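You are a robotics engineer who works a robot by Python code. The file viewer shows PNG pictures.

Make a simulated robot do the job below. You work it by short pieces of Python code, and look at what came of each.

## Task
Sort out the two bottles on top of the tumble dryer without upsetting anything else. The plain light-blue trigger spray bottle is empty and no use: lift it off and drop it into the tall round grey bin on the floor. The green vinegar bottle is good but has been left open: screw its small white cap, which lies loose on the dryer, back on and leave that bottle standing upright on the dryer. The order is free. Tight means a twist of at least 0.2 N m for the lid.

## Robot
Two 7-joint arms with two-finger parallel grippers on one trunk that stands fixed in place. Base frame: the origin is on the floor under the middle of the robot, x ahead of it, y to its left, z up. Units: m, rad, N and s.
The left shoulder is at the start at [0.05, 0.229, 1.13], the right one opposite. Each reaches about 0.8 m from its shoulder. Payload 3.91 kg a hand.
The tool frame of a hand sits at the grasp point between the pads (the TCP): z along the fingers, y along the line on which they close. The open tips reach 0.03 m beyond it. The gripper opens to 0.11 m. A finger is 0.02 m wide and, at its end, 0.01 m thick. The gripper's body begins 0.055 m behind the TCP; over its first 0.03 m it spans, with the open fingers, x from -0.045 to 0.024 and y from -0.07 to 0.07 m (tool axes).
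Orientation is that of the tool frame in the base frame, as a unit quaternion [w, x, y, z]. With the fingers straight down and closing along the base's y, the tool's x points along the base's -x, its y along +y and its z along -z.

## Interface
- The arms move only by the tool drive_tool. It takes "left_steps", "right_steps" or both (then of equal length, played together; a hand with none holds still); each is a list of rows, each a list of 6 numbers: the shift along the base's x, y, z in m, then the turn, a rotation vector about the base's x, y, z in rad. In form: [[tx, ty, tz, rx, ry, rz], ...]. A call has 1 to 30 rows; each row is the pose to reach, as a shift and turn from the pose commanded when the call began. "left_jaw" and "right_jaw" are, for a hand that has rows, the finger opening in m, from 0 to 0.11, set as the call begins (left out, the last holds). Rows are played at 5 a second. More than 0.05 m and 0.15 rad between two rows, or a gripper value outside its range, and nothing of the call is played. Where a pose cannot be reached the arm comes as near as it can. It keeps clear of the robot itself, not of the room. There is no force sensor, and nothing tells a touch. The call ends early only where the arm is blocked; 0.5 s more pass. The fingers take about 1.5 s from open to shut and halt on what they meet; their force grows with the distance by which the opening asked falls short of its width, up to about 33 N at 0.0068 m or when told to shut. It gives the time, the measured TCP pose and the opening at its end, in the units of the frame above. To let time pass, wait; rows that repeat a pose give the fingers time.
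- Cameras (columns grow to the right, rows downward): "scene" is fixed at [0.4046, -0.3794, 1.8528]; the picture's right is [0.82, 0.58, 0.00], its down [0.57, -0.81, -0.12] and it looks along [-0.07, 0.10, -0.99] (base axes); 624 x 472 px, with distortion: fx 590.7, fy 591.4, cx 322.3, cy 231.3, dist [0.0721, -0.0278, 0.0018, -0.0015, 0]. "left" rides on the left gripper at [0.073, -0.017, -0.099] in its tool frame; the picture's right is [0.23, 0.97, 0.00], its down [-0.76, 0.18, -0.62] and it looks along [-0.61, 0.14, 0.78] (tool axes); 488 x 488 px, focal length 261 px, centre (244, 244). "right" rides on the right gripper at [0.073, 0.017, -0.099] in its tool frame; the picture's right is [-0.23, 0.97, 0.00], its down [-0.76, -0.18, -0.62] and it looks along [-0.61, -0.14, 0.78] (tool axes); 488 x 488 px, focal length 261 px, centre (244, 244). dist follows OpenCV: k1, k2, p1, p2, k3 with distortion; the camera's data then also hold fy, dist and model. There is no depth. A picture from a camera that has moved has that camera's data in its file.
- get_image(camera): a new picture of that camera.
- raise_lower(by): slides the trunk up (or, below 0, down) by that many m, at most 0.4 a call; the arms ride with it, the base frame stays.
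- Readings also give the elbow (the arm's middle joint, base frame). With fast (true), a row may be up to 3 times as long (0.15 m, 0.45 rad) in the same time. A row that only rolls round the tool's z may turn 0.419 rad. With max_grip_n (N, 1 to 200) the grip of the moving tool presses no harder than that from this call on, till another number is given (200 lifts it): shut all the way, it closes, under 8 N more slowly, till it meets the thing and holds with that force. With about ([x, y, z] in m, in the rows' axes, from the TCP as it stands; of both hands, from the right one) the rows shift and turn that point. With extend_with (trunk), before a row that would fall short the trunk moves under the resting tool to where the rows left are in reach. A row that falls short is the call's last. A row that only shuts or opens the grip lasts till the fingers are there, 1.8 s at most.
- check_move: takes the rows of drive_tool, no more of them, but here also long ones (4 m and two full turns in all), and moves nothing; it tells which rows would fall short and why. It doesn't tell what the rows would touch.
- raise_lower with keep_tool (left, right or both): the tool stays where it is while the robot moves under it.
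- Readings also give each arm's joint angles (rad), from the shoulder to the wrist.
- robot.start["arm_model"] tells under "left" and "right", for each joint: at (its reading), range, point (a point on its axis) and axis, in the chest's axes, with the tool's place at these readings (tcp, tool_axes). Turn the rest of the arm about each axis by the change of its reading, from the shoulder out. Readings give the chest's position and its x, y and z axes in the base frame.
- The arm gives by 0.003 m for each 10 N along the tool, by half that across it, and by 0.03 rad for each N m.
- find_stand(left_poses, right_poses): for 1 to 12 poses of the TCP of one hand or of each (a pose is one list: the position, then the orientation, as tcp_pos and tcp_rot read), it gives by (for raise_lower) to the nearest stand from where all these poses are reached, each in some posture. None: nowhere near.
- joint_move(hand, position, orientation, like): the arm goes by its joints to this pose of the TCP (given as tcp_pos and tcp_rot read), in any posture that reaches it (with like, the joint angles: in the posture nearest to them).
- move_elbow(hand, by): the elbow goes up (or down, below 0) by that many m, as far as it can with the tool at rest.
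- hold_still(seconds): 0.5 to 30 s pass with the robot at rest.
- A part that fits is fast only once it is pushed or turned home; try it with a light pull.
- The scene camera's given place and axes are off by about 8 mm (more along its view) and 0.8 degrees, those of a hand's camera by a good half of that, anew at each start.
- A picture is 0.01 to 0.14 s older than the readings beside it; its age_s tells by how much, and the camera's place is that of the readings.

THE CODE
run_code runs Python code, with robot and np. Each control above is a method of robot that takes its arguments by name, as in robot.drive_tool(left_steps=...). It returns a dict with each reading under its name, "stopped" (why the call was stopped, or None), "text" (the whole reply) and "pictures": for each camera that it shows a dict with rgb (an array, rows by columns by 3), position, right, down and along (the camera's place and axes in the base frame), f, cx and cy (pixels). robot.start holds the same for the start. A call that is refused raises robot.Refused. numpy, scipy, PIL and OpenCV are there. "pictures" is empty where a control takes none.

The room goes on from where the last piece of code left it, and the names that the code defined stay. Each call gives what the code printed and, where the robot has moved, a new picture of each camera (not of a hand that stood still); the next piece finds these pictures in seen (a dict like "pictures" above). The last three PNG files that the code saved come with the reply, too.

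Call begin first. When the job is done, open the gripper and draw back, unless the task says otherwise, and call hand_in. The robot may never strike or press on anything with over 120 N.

Request:
begin()

```text
The code runs in /workdir/runs/start0.
time: 0.0
left_tcp_pos: [0.4158, -0.0297, 1.2631]
left_tcp_rot: [-0.001, 0.0, 1.0, 0.0]
left_grip_width: 0.11
left_joint angles: [2.208, 0.002, -1.408, 1.014, -1.068, 2.011, -1.962]
left_elbow: [0.2982, 0.2098, 1.3163]
right_tcp_pos: [0.3209, -0.3591, 1.1834]
right_tcp_rot: [0.0, 0.0, 1.0, 0.0]
right_grip_width: 0.1099
right_joint angles: [0.035, 2.107, 0.449, 1.904, -0.89, 1.789, -2.615]
right_elbow: [0.0625, -0.4885, 1.2961]
trunk travel left (down, up): [-0.35, 0.153]
chest position: [-0.0001, -0.0007, 1.1299]
chest axes: [[1.0, 0.0, 0.0], [0.0, 1.0, 0.0], [0.0, 0.0, 1.0]]
at 0 s; pictures: scene, right, left
```

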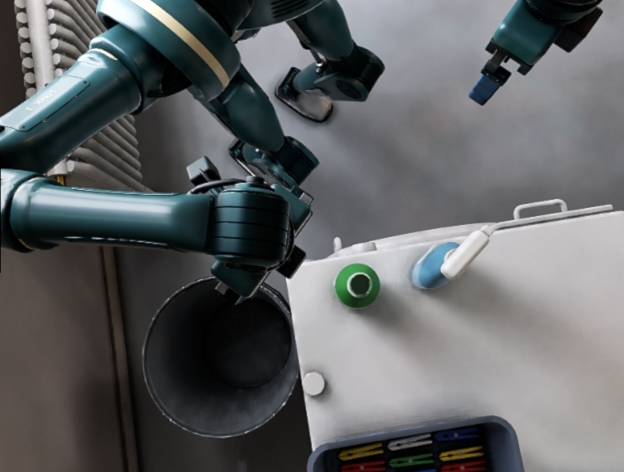

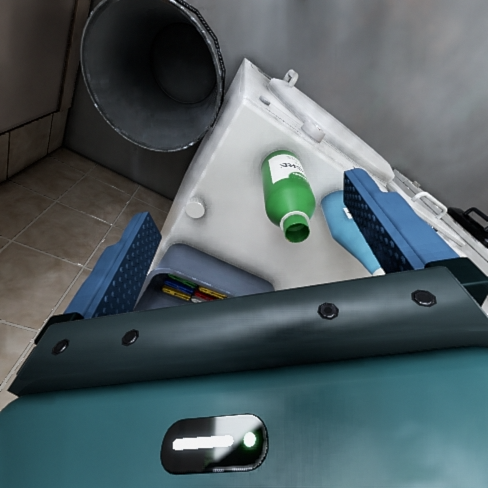

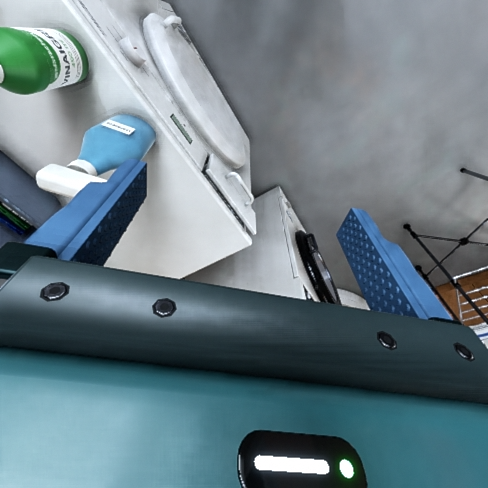

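```python
import numpy as np, cv2, json
from PIL import Image
s=robot.start
print(s.keys())
for k,v in s.items():
    if k not in('pictures','text'): print(k,v)
for k,p in s['pictures'].items():
    print(k,{a:b for a,b in p.items() if a!='rgb'})
    Image.fromarray(p['rgb']).resize((p['rgb'].shape[1]*2,p['rgb'].shape[0]*2),Image.LANCZOS).save(f'{k}0.png')
```

```text
dict_keys(['stopped', 'text', 'time', 'left_tcp_pos', 'left_tcp_rot', 'left_grip_width', 'left_joint angles', 'left_elbow', 'right_tcp_pos', 'right_tcp_rot', 'right_grip_width', 'right_joint angles', 'right_elbow', 'trunk travel left (down, up)', 'chest position', 'chest axes', 'pictures', 'arm_model'])
stopped None
time 0.0
left_tcp_pos [0.4158, -0.0297, 1.2631]
left_tcp_rot [-0.001, 0.0, 1.0, 0.0]
left_grip_width 0.11
left_joint angles [2.208, 0.002, -1.408, 1.014, -1.068, 2.011, -1.962]
left_elbow [0.2982, 0.2098, 1.3163]
right_tcp_pos [0.3209, -0.3591, 1.1834]
right_tcp_rot [0.0, 0.0, 1.0, 0.0]
right_grip_width 0.1099
right_joint angles [0.035, 2.107, 0.449, 1.904, -0.89, 1.789, -2.615]
right_elbow [0.0625, -0.4885, 1.2961]
trunk travel left (down, up) [-0.35, 0.153]
chest position [-0.0001, -0.0007, 1.1299]
chest axes [[1.0, 0.0, 0.0], [0.0, 1.0, 0.0], [0.0, 0.0, 1.0]]
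arm_model {'left': {'at': [2.20784, 0.00105, -1.40866, 1.01316, -1.06849, 2.00992, -1.96105], 'range': [[-1.15192, 2.96706], [-0.40143, 2.56563], [-2.56563, 2.56563], [0.03491, 2.51327], [-2.86234, 2.86234], [-2.00713, 2.00713], [-3.00197, 3.00197]], 'point': [[0.05, 0.1646, 0.0], [0.05, 0.229, 0.0], [0.1248, 0.2291, 0.0553], [0.2973, 0.2096, 0.187], [0.345, 0.1397, 0.2365], [0.4153, -0.031, 0.3233], [0.4153, -0.031, 0.2683]], 'axis': [[0.0, -1.0, 0.0], [-0.5948, 0.0, 0.8039], [-0.8039, -0.0011, -0.5948], [0.5871, -0.1615, -0.7932], [-0.3446, 0.8368, -0.4254], [0.9247, 0.3808, 0.0], [-0.0001, 0.0002, 1.0]], 'slides': [False, False, False, False, False, False, False], 'tcp': [0.4154, -0.031, 0.1333], 'tool_axes': [[-1.0, -0.0003, -0.0001], [-0.0003, 1.0, -0.0002], [0.0001, -0.0002, -1.0]]}, 'right': {'at': [0.03578, 2.10661, 0.44925, 1.90363, -0.88959, 1.78879, -2.6152], 'range': [[-1.15192, 2.96706], [-0.40143, 2.56563], [-2.56563, 2.56563], [0.03491, 2.51327], [-2.86234, 2.86234], [-2.00713, 2.00713], [-3.00197, 3.00197]], 'point': [[0.05, -0.1646, 0.0], [0.05, -0.229, 0.0], [0.0483, -0.309, 0.0475], [0.0621, -0.4911, 0.1663], [0.1486, -0.4588, 0.1994], [0.3208, -0.3587, 0.2435], [0.3208, -0.3587, 0.1885]], 'axis': [[0.0, -1.0, 0.0], [-0.9994, 0.0, -0.0357], [-0.0182, -0.8598, 0.5103], [-0.4617, 0.4599, 0.7585], [0.8441, 0.4905, 0.2164], [-0.5025, 0.8646, 0.0001], [0.0001, 0.0001, -1.0]], 'slides': [False, False, False, False, False, False, False], 'tcp': [0.3208, -0.3587, 0.0535], 'tool_axes': [[-1.0, -0.0001, -0.0001], [-0.0001, 1.0, 0.0001], [0.0001, 0.0001, -1.0]]}}
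scene {'position': array([ 0.4046, -0.3794,  1.8528]), 'right': array([0.8174, 0.5761, 0.    ]), 'down': array([ 0.572 , -0.8115, -0.1196]), 'along': array([-0.0689,  0.0977, -0.9928]), 'f': 590.7, 'cx': 322.3, 'cy': 231.3, 'fy': 591.4, 'dist': array([ 0.0721, -0.0278,  0.0018, -0.0015,  0.    ]), 'model': 'radial', 'age_s': 0.092}
right {'position': array([ 0.2476, -0.3409,  1.2819]), 'right': array([2.268e-01, 9.740e-01, 8.000e-04]), 'down': array([ 0.7617, -0.1779,  0.623 ]), 'along': array([ 0.607 , -0.1406, -0.7821]), 'f': 261.3, 'cx': 244.0, 'cy': 244.0, 'age_s': 0.101}
left {'position': array([ 0.3416, -0.0488,  1.3622]), 'right': array([-2.276e-01,  9.738e-01, -2.000e-04]), 'down': array([0.7615, 0.1781, 0.6232]), 'along': array([ 0.6069,  0.1417, -0.782 ]), 'f': 261.3, 'cx': 244.0, 'cy': 244.0, 'age_s': 0.111}
at 0 s; pictures: scene0.png, right0.png, left0.png
```

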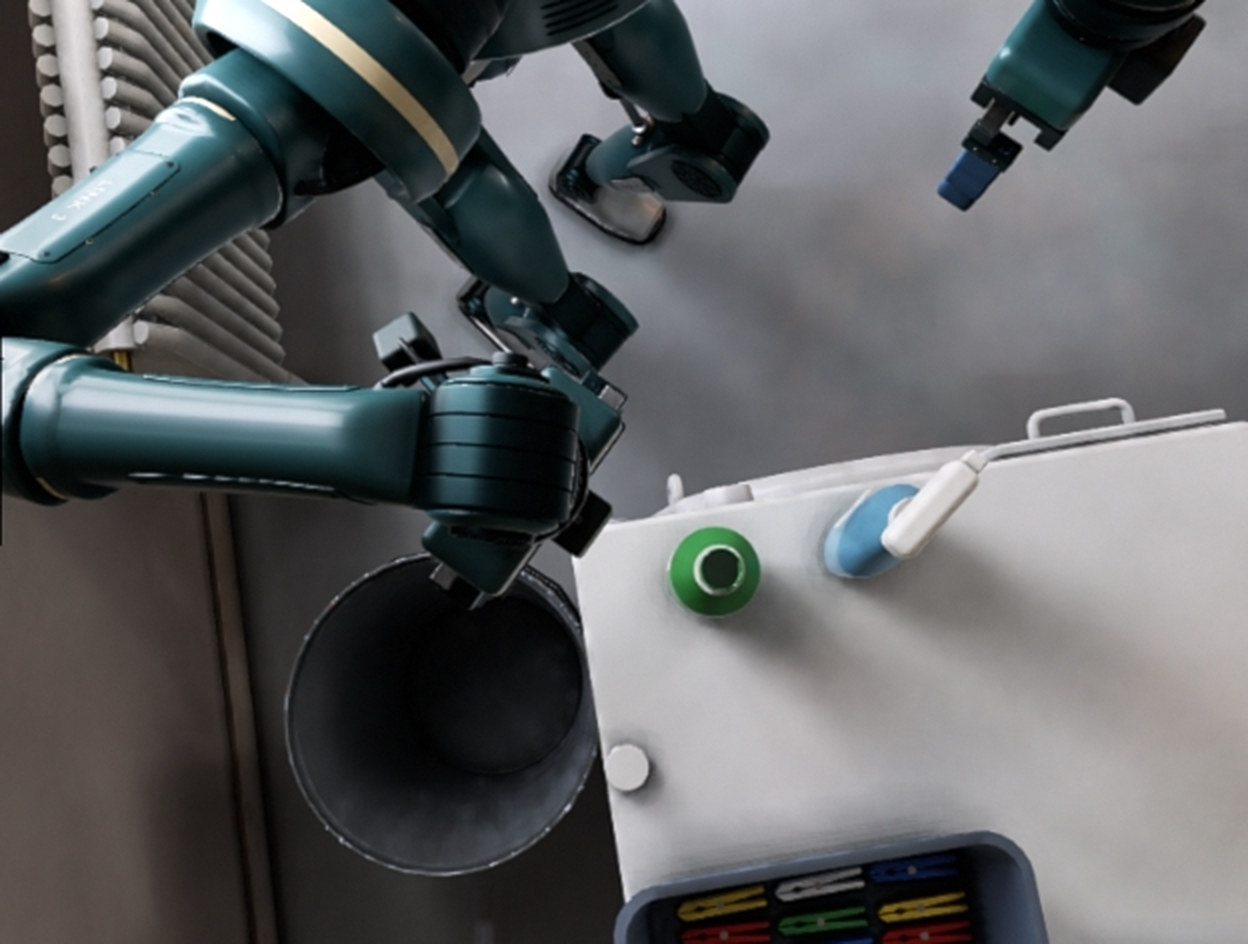

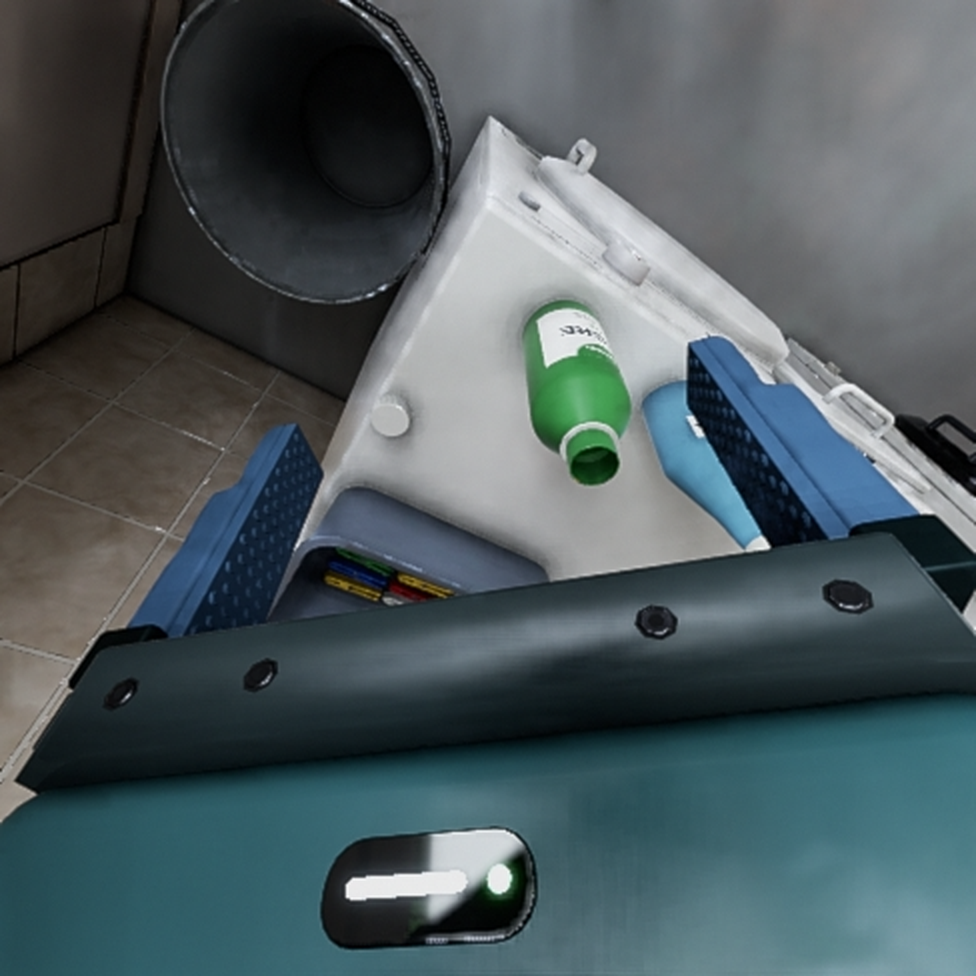

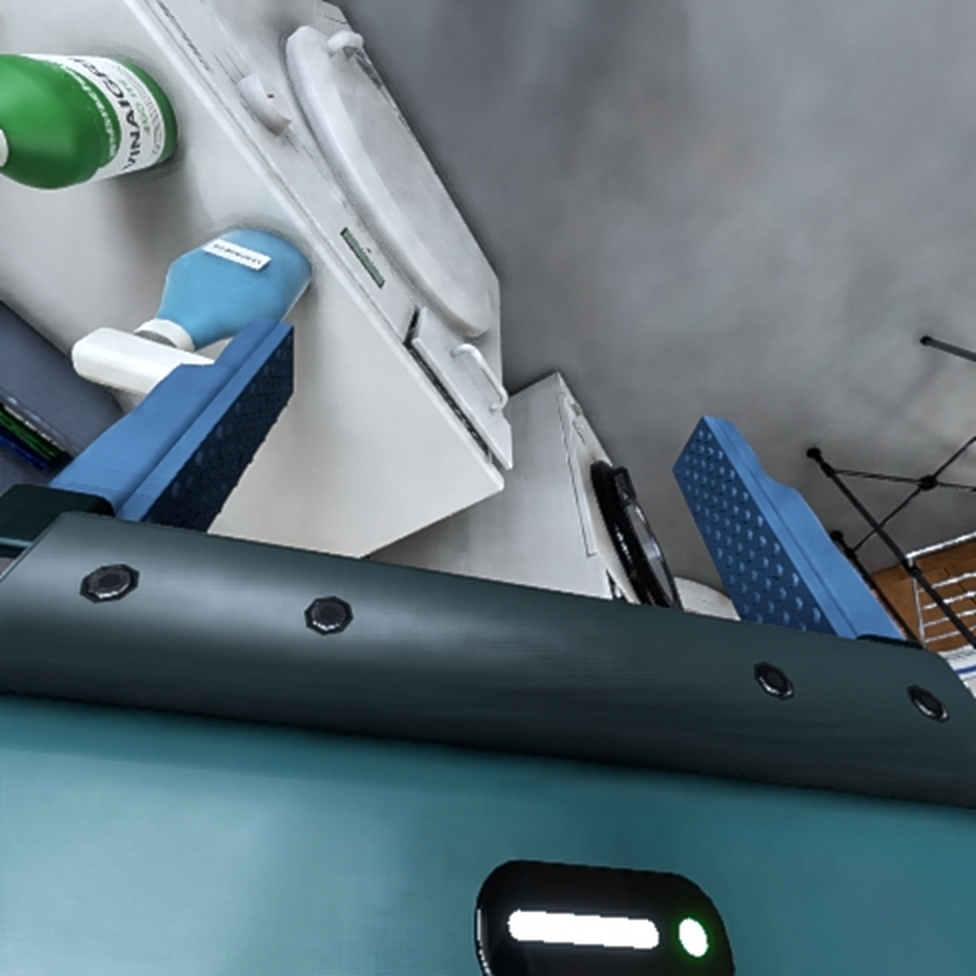

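```python
from scipy.spatial.transform import Rotation as Rot
def ray(p,u,v):
    if 'dist' in p:
        K=np.array([[p['f'],0,p['cx']],[0,p['fy'],p['cy']],[0,0,1]])
        x,y=cv2.undistortPoints(np.array([[[u,v]]],float),K,np.array(p['dist']))[0,0]
    else:
        x=(u-p['cx'])/p['f']; y=(v-p['cy'])/p['f']
    d=np.array(p['along'])+x*np.array(p['right'])+y*np.array(p['down'])
    return np.array(p['position']),d/np.linalg.norm(d)
def proj(p,P):
    P=np.atleast_2d(P)-np.array(p['position'])
    c=np.stack([P@p['right'],P@p['down'],P@p['along']],1)
    x=c[:,0]/c[:,2]; y=c[:,1]/c[:,2]
    if 'dist' in p:
        k1,k2,p1,p2,k3=p['dist']; r2=x*x+y*y; f=1+k1*r2+k2*r2**2+k3*r2**3
        x,y=x*f+2*p1*x*y+p2*(r2+2*x*x), y*f+p1*(r2+2*y*y)+2*p2*x*y
        return np.stack([p['f']*x+p['cx'],p['fy']*y+p['cy']],1)
    return np.stack([p['f']*x+p['cx'],p['f']*y+p['cy']],1)
def tri(obs):
    A=np.zeros((3,3));b=np.zeros(3);R=[]
    for p,u,v in obs:
        o,d=ray(p,u,v);M=np.eye(3)-np.outer(d,d);A+=M;b+=M@o;R.append((o,M))
    X=np.linalg.solve(A,b)
    return X.round(4),[round(float(np.linalg.norm(M@(X-o))),4) for o,M in R]
def onz(p,u,v,z):
    o,d=ray(p,u,v); return (o+d*(z-o[2])/d[2]).round(4)
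def crop(p,u0,v0,u1,v1,k,name,grid=None):
    im=Image.fromarray(p['rgb'][v0:v1,u0:u1]).resize(((u1-u0)*k,(v1-v0)*k),Image.BICUBIC)
    a=np.array(im)
    if grid:
        for u in range(int(np.ceil(u0/grid)*grid),u1,grid):
            x=int((u-u0+.5)*k); a[:12,x]=(255,0,0); cv2.putText(a,str(u),(x+2,22),0,0.4,(255,60,0),1)
        for v in range(int(np.ceil(v0/grid)*grid),v1,grid):
            y=int((v-v0+.5)*k); a[y,:12]=(255,0,0); cv2.putText(a,str(v),(14,y+4),0,0.4,(255,60,0),1)
    Image.fromarray(a).save(name); return a
P0=s['pictures'];S,Rr,L=P0['scene'],P0['right'],P0['left']
print('mouth',tri([(S,359,284),(Rr,297.5,232.5)]))
print('cap',tri([(S,313.5,383.5),(Rr,195,209)]))
print('corner right',tri([(S,613,206),(L,256,233)]))
print('spray head rear',tri([(S,449,273),(L,40,178)]))
for z in (0.8,0.85,0.9):
    print(z,onz(Rr,245,99,z),onz(S,286,266,z),onz(L,250,243,z))
crop(S,300,200,520,420,4,'a.png',20)
crop(Rr,160,120,400,300,4,'b.png',20)
crop(L,0,0,200,220,4,'c.png',20)
```

```text
mouth (array([ 0.4309, -0.3256,  1.0424]), [0.0044, 0.0044])
cap (array([ 0.4698, -0.4899,  0.8627]), [0.0044, 0.0044])
corner right (array([0.7352, 0.071 , 0.791 ]), [0.0075, 0.0075])
spray head rear (array([ 0.5197, -0.2512,  1.0766]), [0.0021, 0.0021])
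0.8 [ 0.3267 -0.3572  0.8   ] [ 0.3145 -0.3638  0.8   ] [0.7708 0.0683 0.8   ]
0.85 [ 0.3185 -0.3555  0.85  ] [ 0.3188 -0.3646  0.85  ] [0.7326 0.0579 0.85  ]
0.9 [ 0.3103 -0.3538  0.9   ] [ 0.3231 -0.3653  0.9   ] [0.6944 0.0475 0.9   ]
at 0 s; pictures: a.png, b.png, c.png
```

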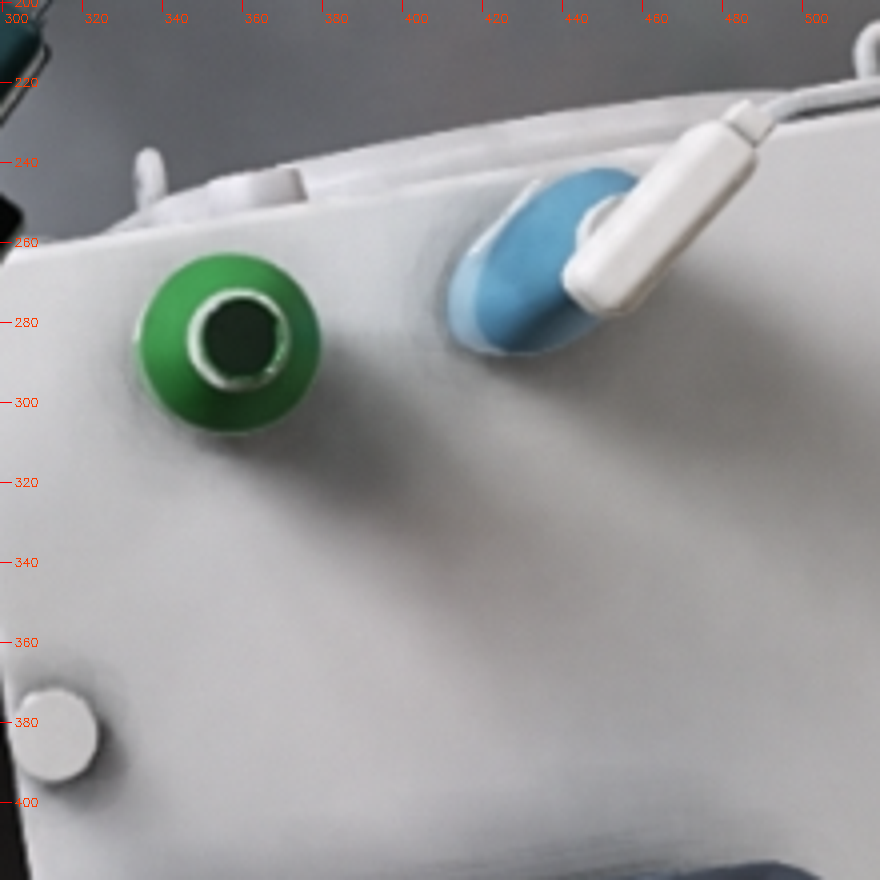

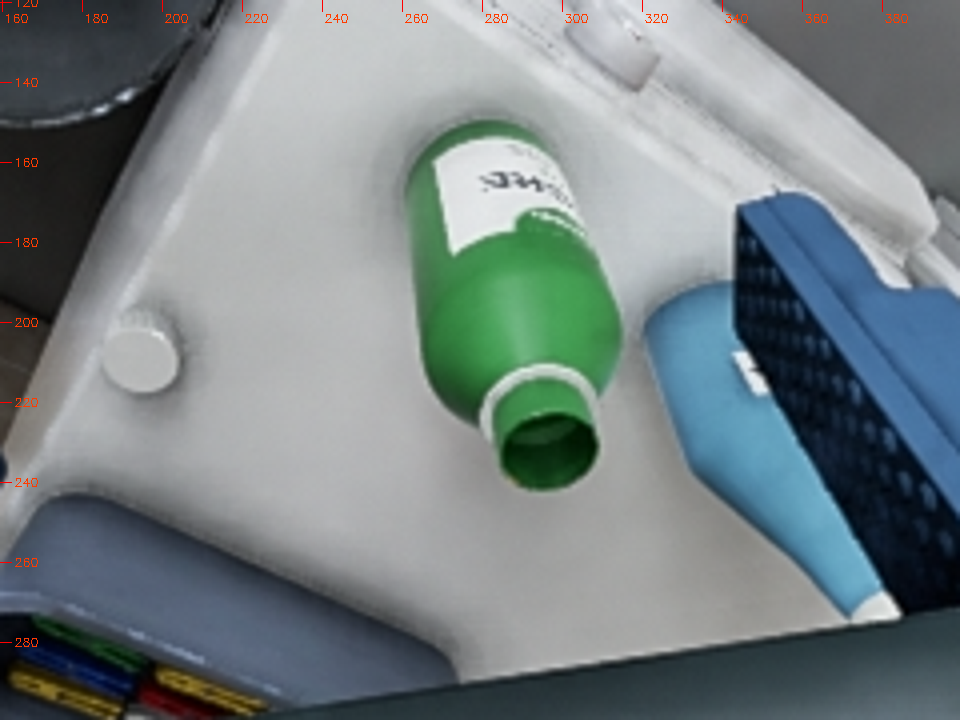

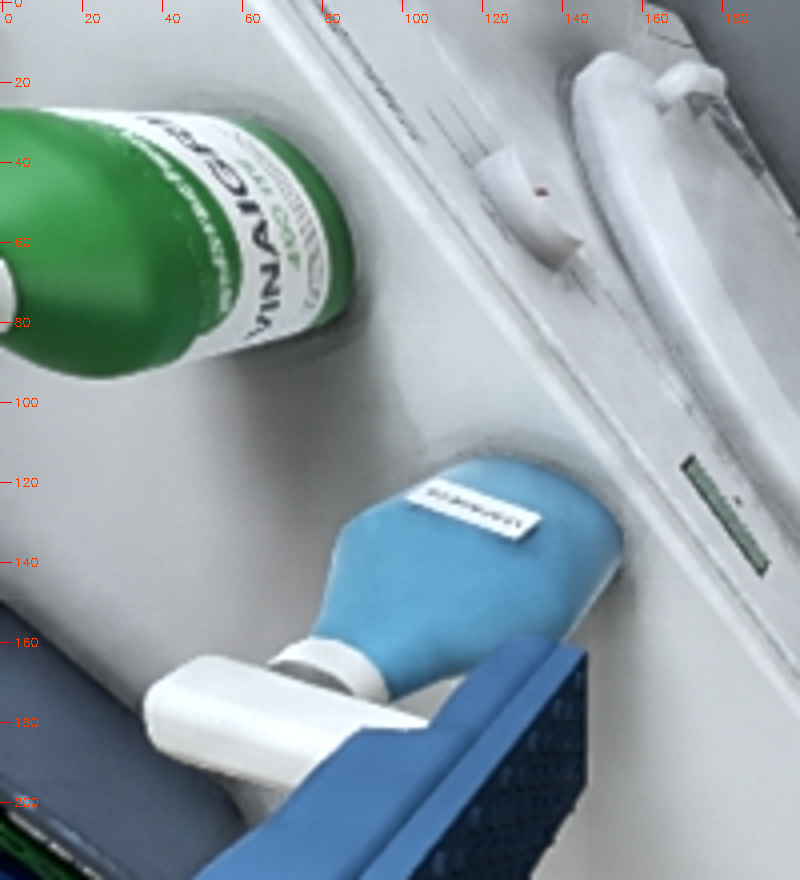

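```python
from scipy.optimize import least_squares
def fitcircle(obs,x0):
    def res(x):
        r=[]
        for p,pts in obs:
            for u,v in pts:
                o,d=ray(p,u,v);Q=o+d*(x[2]-o[2])/d[2]
                r.append((np.hypot(Q[0]-x[0],Q[1]-x[1])-x[3])/np.linalg.norm(Q-o)*p['f'])
        return r
    o=least_squares(res,x0);return o.x.round(4),np.round(o.fun,1)
sp=np.array([(287,720),(300,645),(340,590),(400,558),(310,800),(370,858),(450,875),(530,848),(585,780),(560,585)])/2
rp=np.array([(162,100),(175,30),(185,200),(250,275),(330,302),(400,280),(440,220),(447,150),(420,60),(370,5)])/2
print(fitcircle([(S,sp),(Rr,rp)],[0.3,-0.6,0.6,0.15]))
for z in (1.06,1.08,1.1): print(onz(S,446,276,z),onz(S,488,228,z))
print('base ell',onz(S,413,279,0.86),onz(S,456,243,0.86))
print('basket',[onz(S,u,v,0.93) for u,v in [(308,460),(320,446),(495,416),(515,428)]])
print('left edge',[onz(S,u,v,0.85) for u,v in [(286,272),(311,445),(624,211)]])
```

```text
(array([ 0.2854, -0.6018,  0.4505,  0.1872]), array([-0. ,  0.4, -0.4, -2.9,  0.5,  1.1,  0.5, -0.5, -3.5, -0.5, -1.1,
       -0.2,  0.1,  0.8,  0.6,  1.1,  1.1,  1.4,  2.4,  1.1]))
[ 0.5192 -0.2552  1.06  ] [ 0.5294 -0.169   1.06  ]
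[ 0.5163 -0.2583  1.08  ] [ 0.5263 -0.1743  1.08  ]
[ 0.5134 -0.2615  1.1   ] [ 0.5231 -0.1796  1.1   ]
base ell [ 0.506  -0.2598  0.86  ] [ 0.5311 -0.1681  0.86  ]
basket [array([ 0.5204, -0.5802,  0.93  ]), array([ 0.5236, -0.5539,  0.93  ]), array([ 0.7126, -0.3667,  0.93  ]), array([ 0.7459, -0.3639,  0.93  ])]
left edge [array([ 0.3247, -0.3728,  0.85  ]), array([ 0.5211, -0.5762,  0.85  ]), array([0.7324, 0.0422, 0.85  ])]
at 0 s; pictures: none, as the robot has not moved
```

```python
def q2R(q): return Rot.from_quat([q[1],q[2],q[3],q[0]])
def R2q(R): q=R.as_quat(); return [float(q[3]),float(q[0]),float(q[1]),float(q[2])]
last=dict(s)
cmd={h:(np.array(s[h+'_tcp_pos']),q2R(s[h+'_tcp_rot'])) for h in('left','right')}
def sync(r,hs=('left','right')):
    for h in hs: cmd[h]=(np.array(r[h+'_tcp_pos']),q2R(r[h+'_tcp_rot']))
def show(r,hs=('left','right')):
    print('t',r['time'],'stopped:',r['stopped'])
    for h in hs:
        if h+'_tcp_pos' in r:
            e=(q2R(r[h+'_tcp_rot'])*cmd[h][1].inv()).as_rotvec()
            print(' ',h,r[h+'_tcp_pos'],'err',(np.array(r[h+'_tcp_pos'])-cmd[h][0]).round(4),e.round(3),'w',r[h+'_grip_width'],'q',r[h+'_joint angles'],'elb',r[h+'_elbow'])
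def down(yaw): # yaw about base z from the start orientation
    return Rot.from_rotvec([0,0,yaw])*q2R([0,0,1,0])
def mkrows(h,pos,R,step=0.03,rstep=0.12,n=None):
    p0,R0=cmd[h]
    d=np.zeros(3) if pos is None else np.array(pos)-p0
    rv=np.zeros(3) if R is None else (R*R0.inv()).as_rotvec()
    if n is None: n=max(1,int(np.ceil(np.linalg.norm(d)/step)),int(np.ceil(np.linalg.norm(rv)/rstep)))
    return [list(map(float,np.r_[d,rv]*(i+1)/n)) for i in range(n)]
def play(h,rows,jaw=None,quiet=False,**kw):
    global last
    a={h+'_steps':rows}
    if jaw is not None: a[h+'_jaw']=jaw
    r=robot.drive_tool(**a,**kw); last=r
    p0,R0=cmd[h]; cmd[h]=(p0+np.array(rows[-1][:3]),Rot.from_rotvec(rows[-1][3:])*R0)
    if not quiet or r['stopped']: show(r,(h,))
    if r['stopped']: print(r['text']); sync(r,(h,))
    return r
def move(h,pos=None,R=None,jaw=None,step=0.03,rstep=0.12,hold=0,n=None,quiet=False,**kw):
    rows=mkrows(h,pos,R,step,rstep,n); rows+= [rows[-1]]*hold
    return play(h,rows,jaw,quiet,**kw)
def chk(h,pos=None,R=None,n=None):
    print(robot.check_move(**{h+'_steps':mkrows(h,pos,R,n=n)})['text'])
def pic(c): return robot.get_image(camera=c)['pictures'][c]
r=move('left',[0.38,0.08,1.26])
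r=move('right',[0.45,-0.33,1.22])
V1=pic('right'); S1=pic('scene')
print(r['text'])
```

```text
t 1.3 stopped: None
  left [0.3791, 0.0773, 1.2611] err [-0.0009 -0.0027  0.0011] [ 0.    -0.002  0.   ] w 0.11 q [2.407, 0.389, -1.663, 1.442, -0.817, 1.878, -2.004] elb [0.2478, 0.3275, 1.348]
t 2.8 stopped: None
  right [0.4491, -0.3291, 1.2187] err [-0.0009  0.0009 -0.0013] [0.    0.002 0.002] w 0.1099 q [-0.463, 2.428, 0.723, 1.37, -0.843, 1.761, -2.768] elb [0.1737, -0.4239, 1.3396]
time: 2.8
left_tcp_pos: [0.3792, 0.0775, 1.2611]
left_tcp_rot: [-0.001, 0.0, 1.0, 0.0]
left_grip_width: 0.11
left_joint angles: [2.405, 0.387, -1.663, 1.44, -0.817, 1.881, -2.004]
left_elbow: [0.2478, 0.3275, 1.348]
right_tcp_pos: [0.4491, -0.3291, 1.2187]
right_tcp_rot: [-0.001, -0.001, 1.0, 0.0]
right_grip_width: 0.1099
right_joint angles: [-0.463, 2.428, 0.723, 1.37, -0.843, 1.761, -2.768]
right_elbow: [0.1737, -0.4239, 1.3396]
right joints allow a turn about the tool's z of: [5.76, -0.349]
trunk travel left (down, up): [-0.35, 0.153]
chest position: [-0.0002, -0.0006, 1.1298]
chest axes: [[1.0, 0.0, 0.0001], [0.0, 1.0, -0.0001], [-0.0001, 0.0001, 1.0]]
at 3 s; pictures: scene, right, left
```

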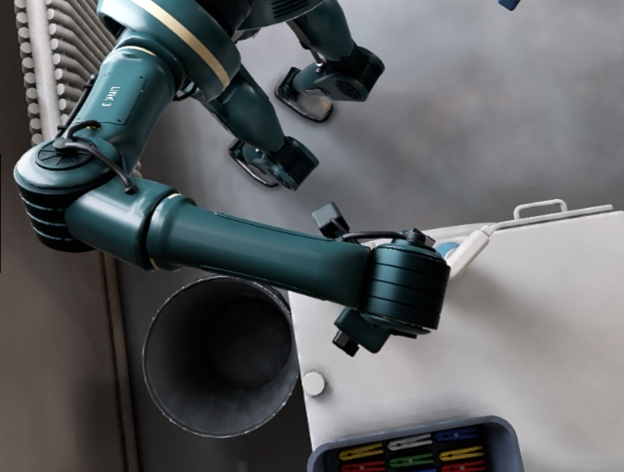

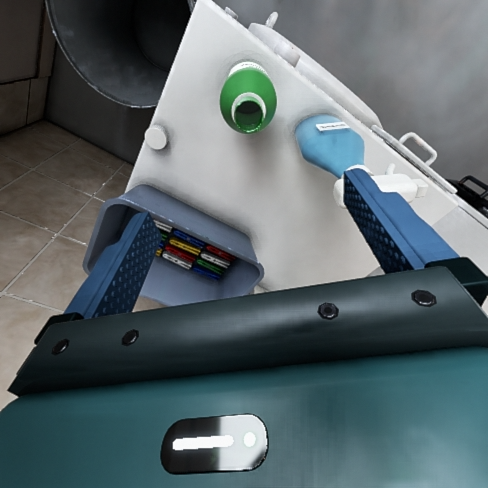

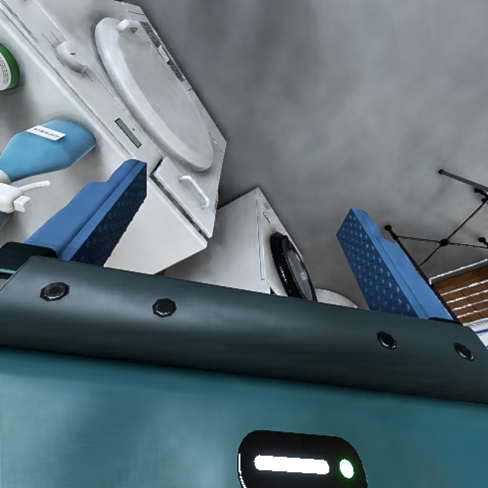

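```python
L1=seen['left']
yawS=np.radians(-96.8)
chk('right',[0.52,-0.225,1.18],down(yawS))
r=move('right',[0.52,-0.225,1.19],down(yawS),hold=1)
V2=pic('right')
crop(V2,100,60,400,320,3,'a.png',20)
crop(V1,130,40,450,240,3,'b.png',20)
```

```text
every row is in reach
t 6.3 stopped: None
  right [0.5158, -0.2293, 1.1913] err [-0.0042 -0.0043  0.0013] [0.    0.    0.052] w 0.1099 q [-1.112, 2.564, 1.641, 1.176, -1.318, 2.005, -0.834] elb [0.2925, -0.3815, 1.25]
at 6 s; pictures: scene, right, a.png, b.png
```

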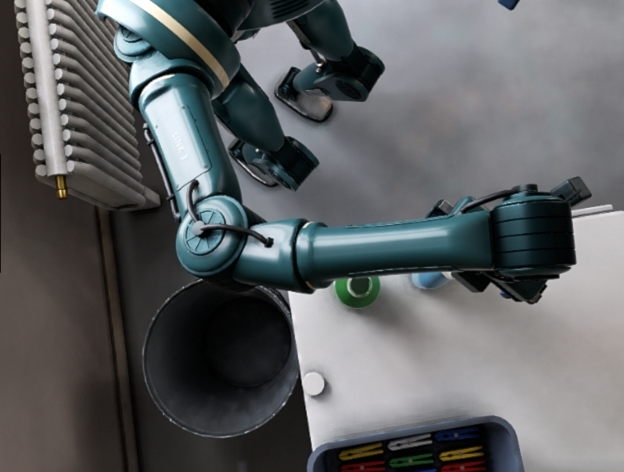

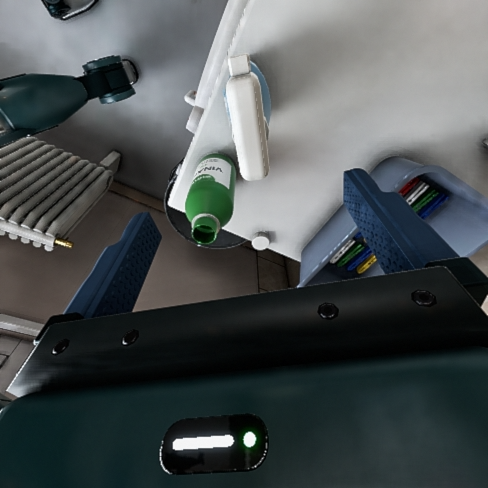

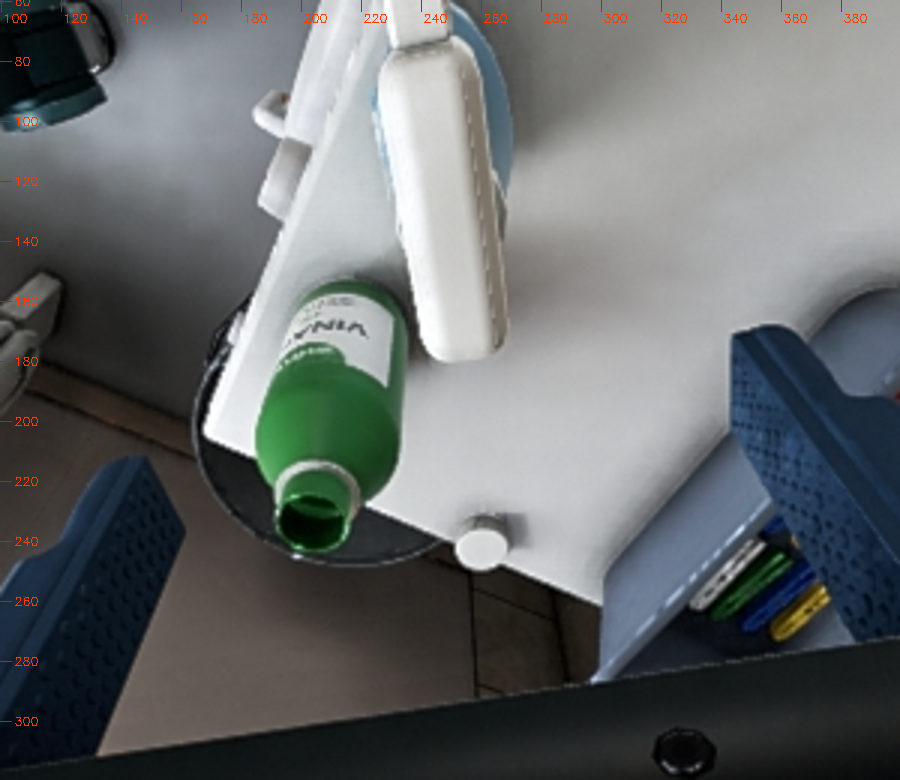

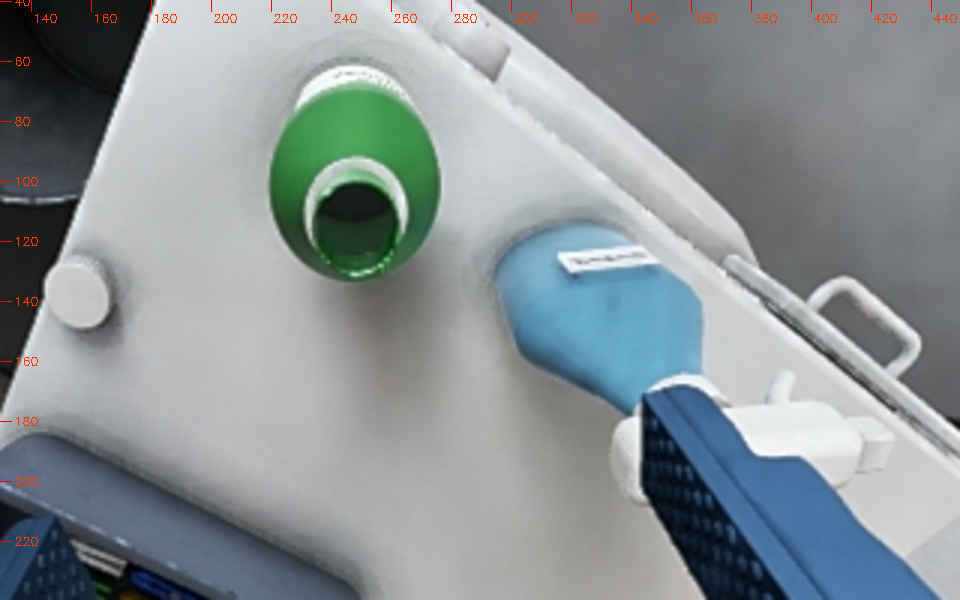

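```python
print('mouth',tri([(Rr,296.5,232),(V1,248.3,115.7),(V2,204,234)]))
print('cap top',tri([(Rr,194.8,209.5),(V1,155,138.5),(V2,260,242)]))
print('nozzle top centre',tri([(V1,421.5,190),(V2,238.5,65)]))
print('nozzle',tri([(V1,421.5,190),(V2,238.5,65),(S,487,229.5)]))
print('rear',tri([(V1,335,195),(V2,252,178),(S,446,275)]))
print('corner',tri([(Rr,245,99),(V2,167,204)]))
for z in (1.07,1.08,1.09): print(z,onz(V2,252,178,z),onz(V2,240,76,z),onz(V2,226,85,z),onz(V2,259,82,z))
r=robot.raise_lower(by=0.12,keep_tool='both');show(r);print(r['text'])
```

```text
mouth (array([ 0.4363, -0.3219,  1.035 ]), [0.0005, 0.0005, 0.0003])
cap top (array([ 0.472 , -0.4869,  0.8635]), [0.0005, 0.0017, 0.0013])
nozzle top centre (array([ 0.529 , -0.1702,  1.0865]), [0.0003, 0.0003])
nozzle (array([ 0.5277, -0.1729,  1.0856]), [0.0031, 0.0029, 0.0055])
rear (array([ 0.5166, -0.2529,  1.0795]), [0.0032, 0.0025, 0.0044])
corner (array([ 0.3197, -0.3563,  0.8452]), [0.0007, 0.0007])
1.07 [ 0.5148 -0.2545  1.07  ] [ 0.5277 -0.1779  1.07  ] [ 0.5163 -0.1802  1.07  ] [ 0.5396 -0.1854  1.07  ]
1.08 [ 0.5158 -0.2501  1.08  ] [ 0.5281 -0.177   1.08  ] [ 0.5173 -0.1792  1.08  ] [ 0.5395 -0.1841  1.08  ]
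1.09 [ 0.5168 -0.2457  1.09  ] [ 0.5285 -0.1761  1.09  ] [ 0.5182 -0.1782  1.09  ] [ 0.5394 -0.1829  1.09  ]
t 8.8 stopped: None
  left [0.3804, 0.0788, 1.2602] err [ 0.0004 -0.0012  0.0002] [0. 0. 0.] w 0.11 q [2.281, 0.487, -1.773, 1.782, -0.935, 1.593, -1.904] elb [0.2677, 0.357, 1.4325]
  right [0.5153, -0.2279, 1.1906] err [-0.0047 -0.0029  0.0006] [0.    0.    0.054] w 0.1099 q [-1.161, 2.442, 1.358, 1.45, -1.267, 1.663, -0.777] elb [0.2853, -0.413, 1.3459]
time: 8.8
left_tcp_pos: [0.3804, 0.0788, 1.2602]
left_tcp_rot: [-0.001, 0.0, 1.0, 0.0]
left_grip_width: 0.11
left_joint angles: [2.281, 0.487, -1.773, 1.782, -0.935, 1.593, -1.904]
left_elbow: [0.2677, 0.357, 1.4325]
right_tcp_pos: [0.5153, -0.2279, 1.1906]
right_tcp_rot: [0.0, 0.73, 0.684, 0.0]
right_grip_width: 0.1099
right_joint angles: [-1.161, 2.442, 1.358, 1.45, -1.267, 1.663, -0.777]
right_elbow: [0.2853, -0.413, 1.3459]
trunk travel left (down, up): [-0.47, 0.033]
chest position: [-0.0002, -0.0007, 1.2496]
chest axes: [[1.0, 0.0, 0.0002], [0.0, 1.0, -0.0001], [-0.0002, 0.0001, 1.0]]
at 9 s; pictures: scene
```

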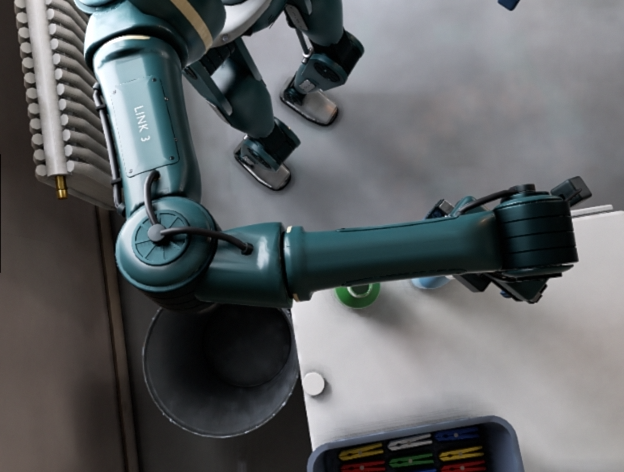

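```python
sync(r)
AM=s['arm_model']
def fk(h,q,chest):
    m=AM[h];R=Rot.identity();t=np.zeros(3);pts=[]
    for i in range(7):
        p=np.array(m['point'][i]);a=np.array(m['axis'][i]);a=a/np.linalg.norm(a)
        pts.append(R.apply(p)+t+chest)
        Ri=Rot.from_rotvec(a*(q[i]-m['at'][i]))
        t=t+R.apply(p-Ri.apply(p));R=R*Ri
    return R.apply(m['tcp'])+t+chest, R*Rot.from_matrix(np.array(m['tool_axes']).T), np.array(pts)
ch=np.array(r['chest position'])
print(fk('right',r['right_joint angles'],ch)[0])
qa=np.array(r['right_joint angles']);qa[0]+=np.pi;qa[1]=np.pi-qa[1];qa[2]-=np.pi
print(qa,fk('right',qa,ch)[0],R2q(fk('right',qa,ch)[1]))
r=move('right',[0.46,-0.32,1.29],None)
```

```text
[ 0.51517745 -0.22892812  1.18910744]
[ 1.98059265  0.69959265 -1.78359265  1.45       -1.267       1.663
 -0.777     ] [ 0.51516522 -0.22904245  1.18910849] [-0.00108047853028328, 0.7288576627282402, 0.6846640545670286, 0.0006873371148455265]
t 10.2 stopped: None
  right [0.4592, -0.3238, 1.2887] err [-0.0008 -0.0038 -0.0013] [ 0.004 -0.002  0.001] w 0.1099 q [-0.75, 2.265, 1.101, 1.473, -1.089, 1.808, -0.976] elb [0.2032, -0.4554, 1.3962]
at 10 s; pictures: scene, right
```

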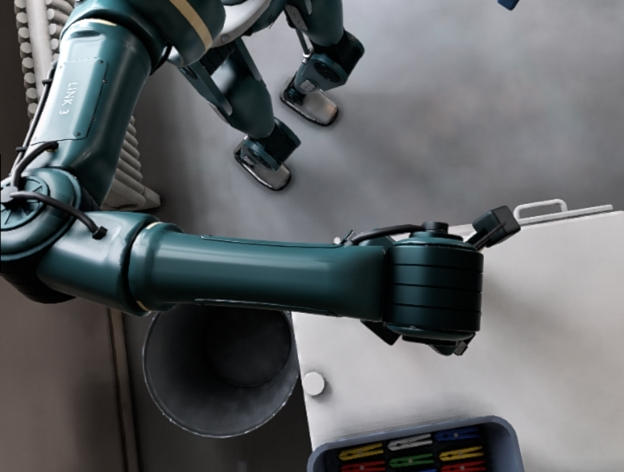

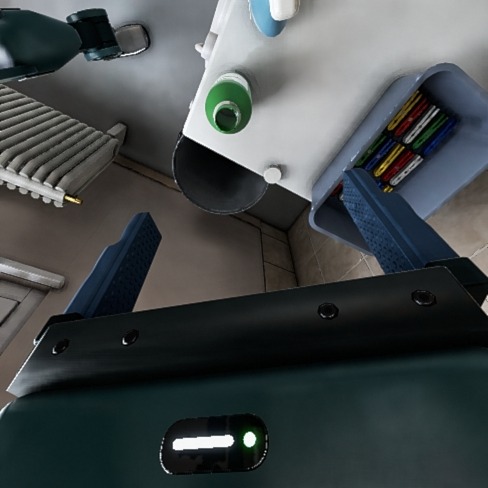

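```python
V3=seen['right']
print('wall/floor',[onz(S,u,v,0) for u,v in [(120,250),(138,470)]])
print('radiator',[onz(S1,u,v,0.7) for u,v in [(60,195),(50,20)]])
sp3=np.array([(172,172),(180,196),(200,210),(225,215),(250,208),(266,190)])
print(fitcircle([(S,sp),(Rr,rp),(V3,sp3),(V1,np.array([(47,20),(55,55),(85,90),(120,105),(150,107)]))],[0.3,-0.6,0.6,0.15]))
try:
    r=robot.joint_move(hand='right',position=[0.46,-0.32,1.29],orientation=R2q(down(yawS)),like=[2.0,0.7,-1.7,1.45,-1.1,1.8,-0.9])
    sync(r,('right',));show(r);print(r['text'])
except robot.Refused as e: print('refused',e)
```

```text
wall/floor [array([-0.2059, -0.608 ,  0.    ]), array([ 0.2397, -1.0914,  0.    ])]
radiator [array([-0.1351, -0.5022,  0.7   ]), array([-0.3692, -0.2311,  0.7   ])]
(array([ 0.2875, -0.5982,  0.4781,  0.1838]), array([-0.4,  0.2, -0.5, -2.9,  0.1,  0.7,  0.3, -0.6, -3.5, -0.3, -2.5,
       -0.9, -2.1, -1.7, -1.5, -0.1,  1. ,  2. ,  3.4,  2.1, -1.7,  1.4,
        0.1, -0.1,  0.6,  0. , -0.1,  5.3,  4.9,  0.6, -0.2]))
t 16.4 stopped: None
  left [0.3808, 0.0783, 1.261] err [ 0.0004 -0.0005  0.0008] [0. 0. 0.] w 0.11 q [2.278, 0.487, -1.766, 1.78, -0.937, 1.597, -1.902] elb [0.2672, 0.3564, 1.4318]
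  right [0.4603, -0.3221, 1.2898] err [0. 0. 0.] [0. 0. 0.] w 0.1099 q [2.208, 0.906, -1.759, 1.47, -1.204, 1.925, -0.857] elb [0.2169, -0.4608, 1.3712]
time: 16.4
left_tcp_pos: [0.3808, 0.0783, 1.261]
left_tcp_rot: [-0.001, 0.0, 1.0, 0.0]
left_grip_width: 0.11
left_joint angles: [2.278, 0.487, -1.766, 1.78, -0.937, 1.597, -1.902]
left_elbow: [0.2672, 0.3564, 1.4318]
right_tcp_pos: [0.4603, -0.3221, 1.2898]
right_tcp_rot: [-0.001, 0.748, 0.663, -0.002]
right_grip_width: 0.1099
right_joint angles: [2.208, 0.906, -1.759, 1.47, -1.204, 1.925, -0.857]
right_elbow: [0.2169, -0.4608, 1.3712]
trunk travel left (down, up): [-0.47, 0.033]
chest position: [-0.0002, 0.0011, 1.2493]
chest axes: [[1.0, 0.0, -0.0002], [0.0, 1.0, 0.0], [0.0002, 0.0, 1.0]]
at 16 s; pictures: scene, right
```

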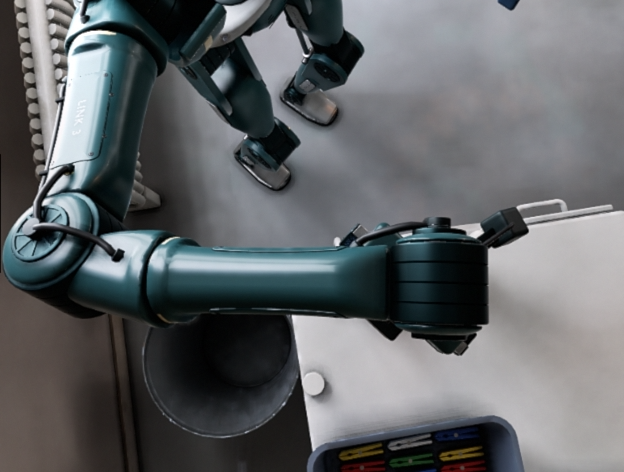

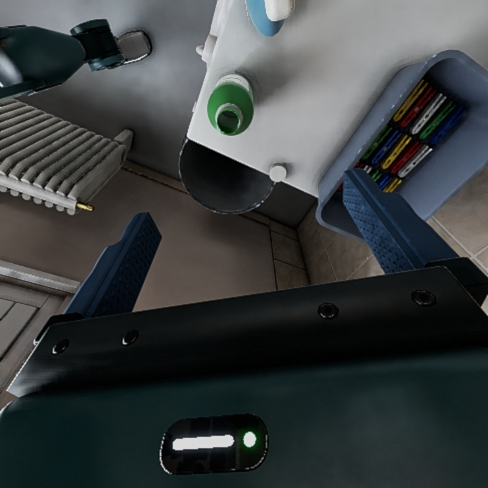

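```python
V4=seen['right']
yawS=np.radians(-99)
r=move('right',[0.521,-0.222,1.22],down(yawS),jaw=0.07)
r=move('right',[0.521,-0.222,1.15],hold=1,step=0.02)
V5=pic('right');L2=pic('left')
a=crop(V5,120,40,400,320,3,'a.png',20)
for z in (1.08,1.09,1.1): print(z,proj(V5,[[0.521,-0.222,z]]))
crop(L2,0,100,160,260,5,'b.png',20);
```

```text
t 17.8 stopped: None
  right [0.5173, -0.2177, 1.2187] err [-0.0037  0.0043 -0.0013] [-0.005 -0.007  0.004] w 0.0702 q [2.07, 0.642, -1.845, 1.396, -1.196, 1.67, -0.7] elb [0.2797, -0.4018, 1.3703]
t 18.9 stopped: None
  right [0.5204, -0.2198, 1.1487] err [-0.0006  0.0022 -0.0013] [-0.003 -0.008  0.004] w 0.0702 q [1.986, 0.677, -1.911, 1.482, -1.251, 1.525, -0.674] elb [0.2819, -0.4079, 1.3421]
1.08 [[243.97218266 179.45975597]]
1.09 [[244.10325789 185.98336335]]
1.1 [[244.24685012 193.12994085]]
at 19 s; pictures: scene, right, a.png, b.png
```

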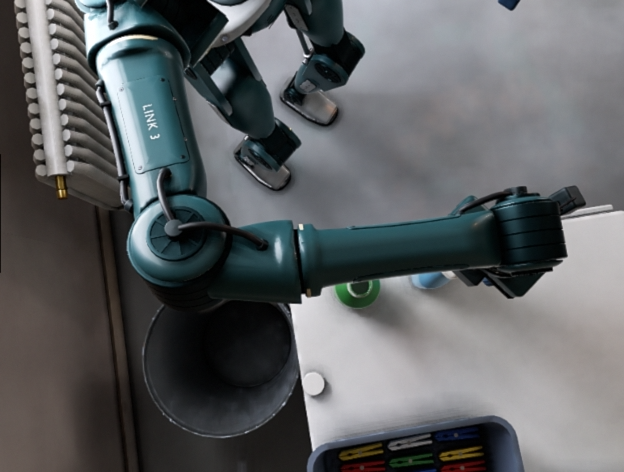

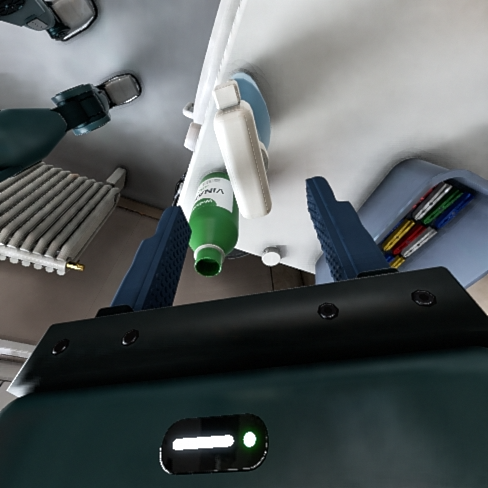

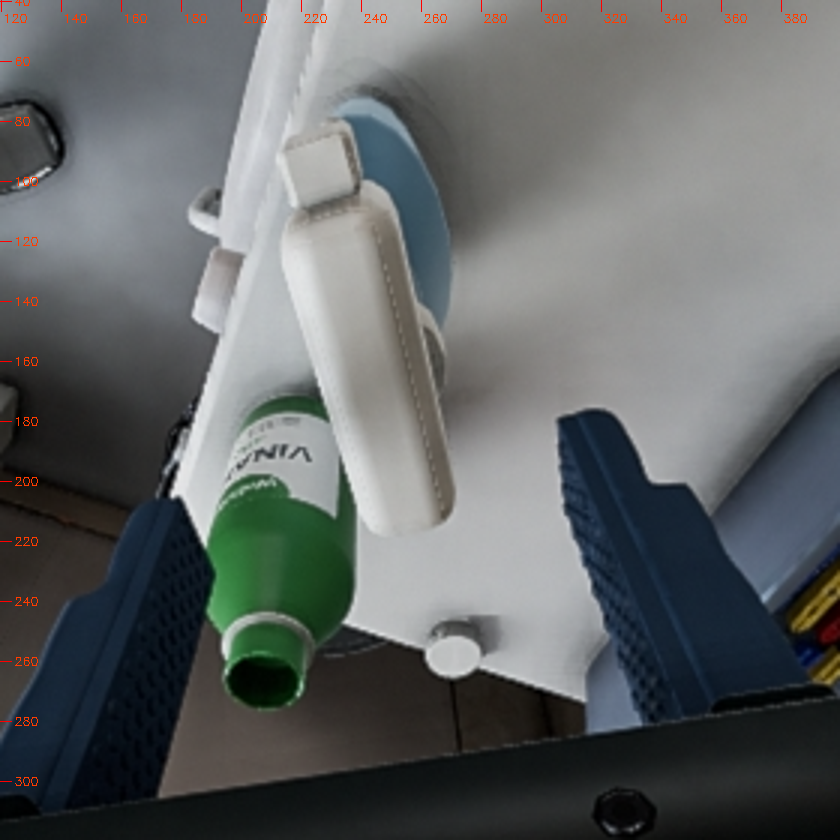

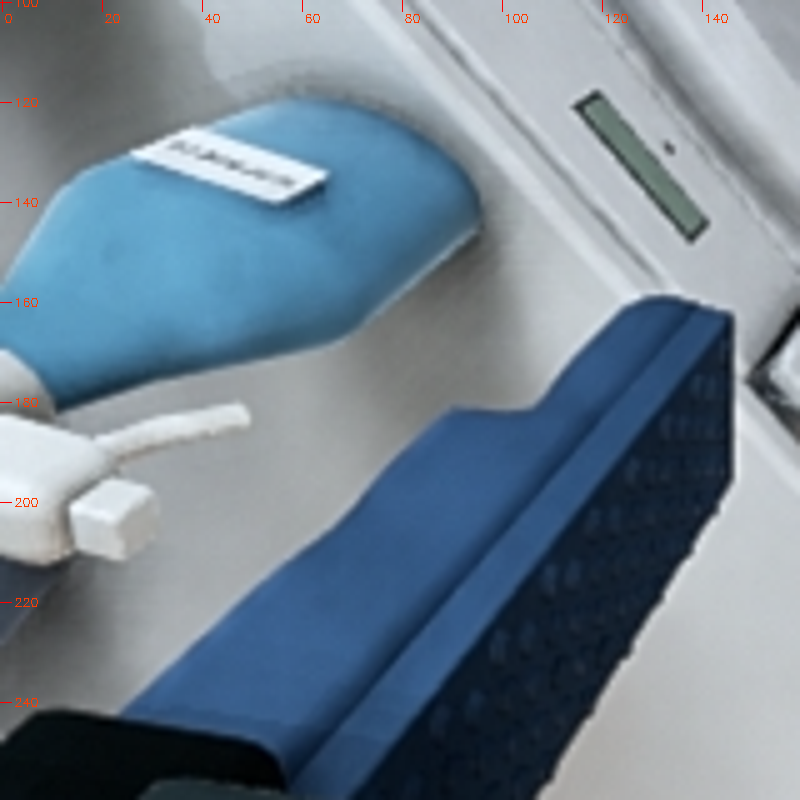

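```python
print('nozzle top',tri([(V2,238.5,65),(V5,224,97)]), tri([(V1,421.5,190),(V5,225,95),(L2,22,206)]))
for z in (1.085,1.095): print(z,[onz(V5,u,v,z) for u,v in [(232,112),(255,215),(215,126),(253,120),(241,212),(270,205)]])
```

```text
nozzle top (array([ 0.5292, -0.1709,  1.0821]), [0.0002, 0.0002]) (array([ 0.5298, -0.169 ,  1.0815]), [0.0023, 0.0015, 0.0024])
1.085 [array([ 0.5308, -0.1793,  1.085 ]), array([ 0.5189, -0.2487,  1.085 ]), array([ 0.5186, -0.1824,  1.085 ]), array([ 0.5404, -0.1877,  1.085 ]), array([ 0.5104, -0.2425,  1.085 ]), array([ 0.5318, -0.2449,  1.085 ])]
1.095 [array([ 0.5319, -0.1775,  1.095 ]), array([ 0.5207, -0.2427,  1.095 ]), array([ 0.5204, -0.1804,  1.095 ]), array([ 0.5409, -0.1854,  1.095 ]), array([ 0.5127, -0.2368,  1.095 ]), array([ 0.5328, -0.2391,  1.095 ])]
at 19 s; pictures: none, as the robot has not moved
```

```python
r=move('right',[0.524,-0.222,1.085],hold=2,step=0.015)
V6=pic('right')
r=move('right',jaw=0.0,hold=3,max_grip_n=20)
crop(pic('right'),120,100,400,380,3,'a.png',20);
```

```text
t 20.5 stopped: None
  right [0.5232, -0.2205, 1.0854] err [-0.0008  0.0015  0.0004] [ 0.001 -0.01   0.001] w 0.0702 q [1.876, 0.686, -1.943, 1.508, -1.328, 1.41, -0.658] elb [0.2911, -0.4116, 1.3162]
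t 22.9 stopped: None
  right [0.5232, -0.2207, 1.0852] err [-0.0008  0.0013  0.0002] [ 0.001 -0.01   0.001] w 0.0303 q [1.876, 0.686, -1.943, 1.508, -1.328, 1.41, -0.658] elb [0.2911, -0.4116, 1.3162]
at 23 s; pictures: scene, right, a.png
```

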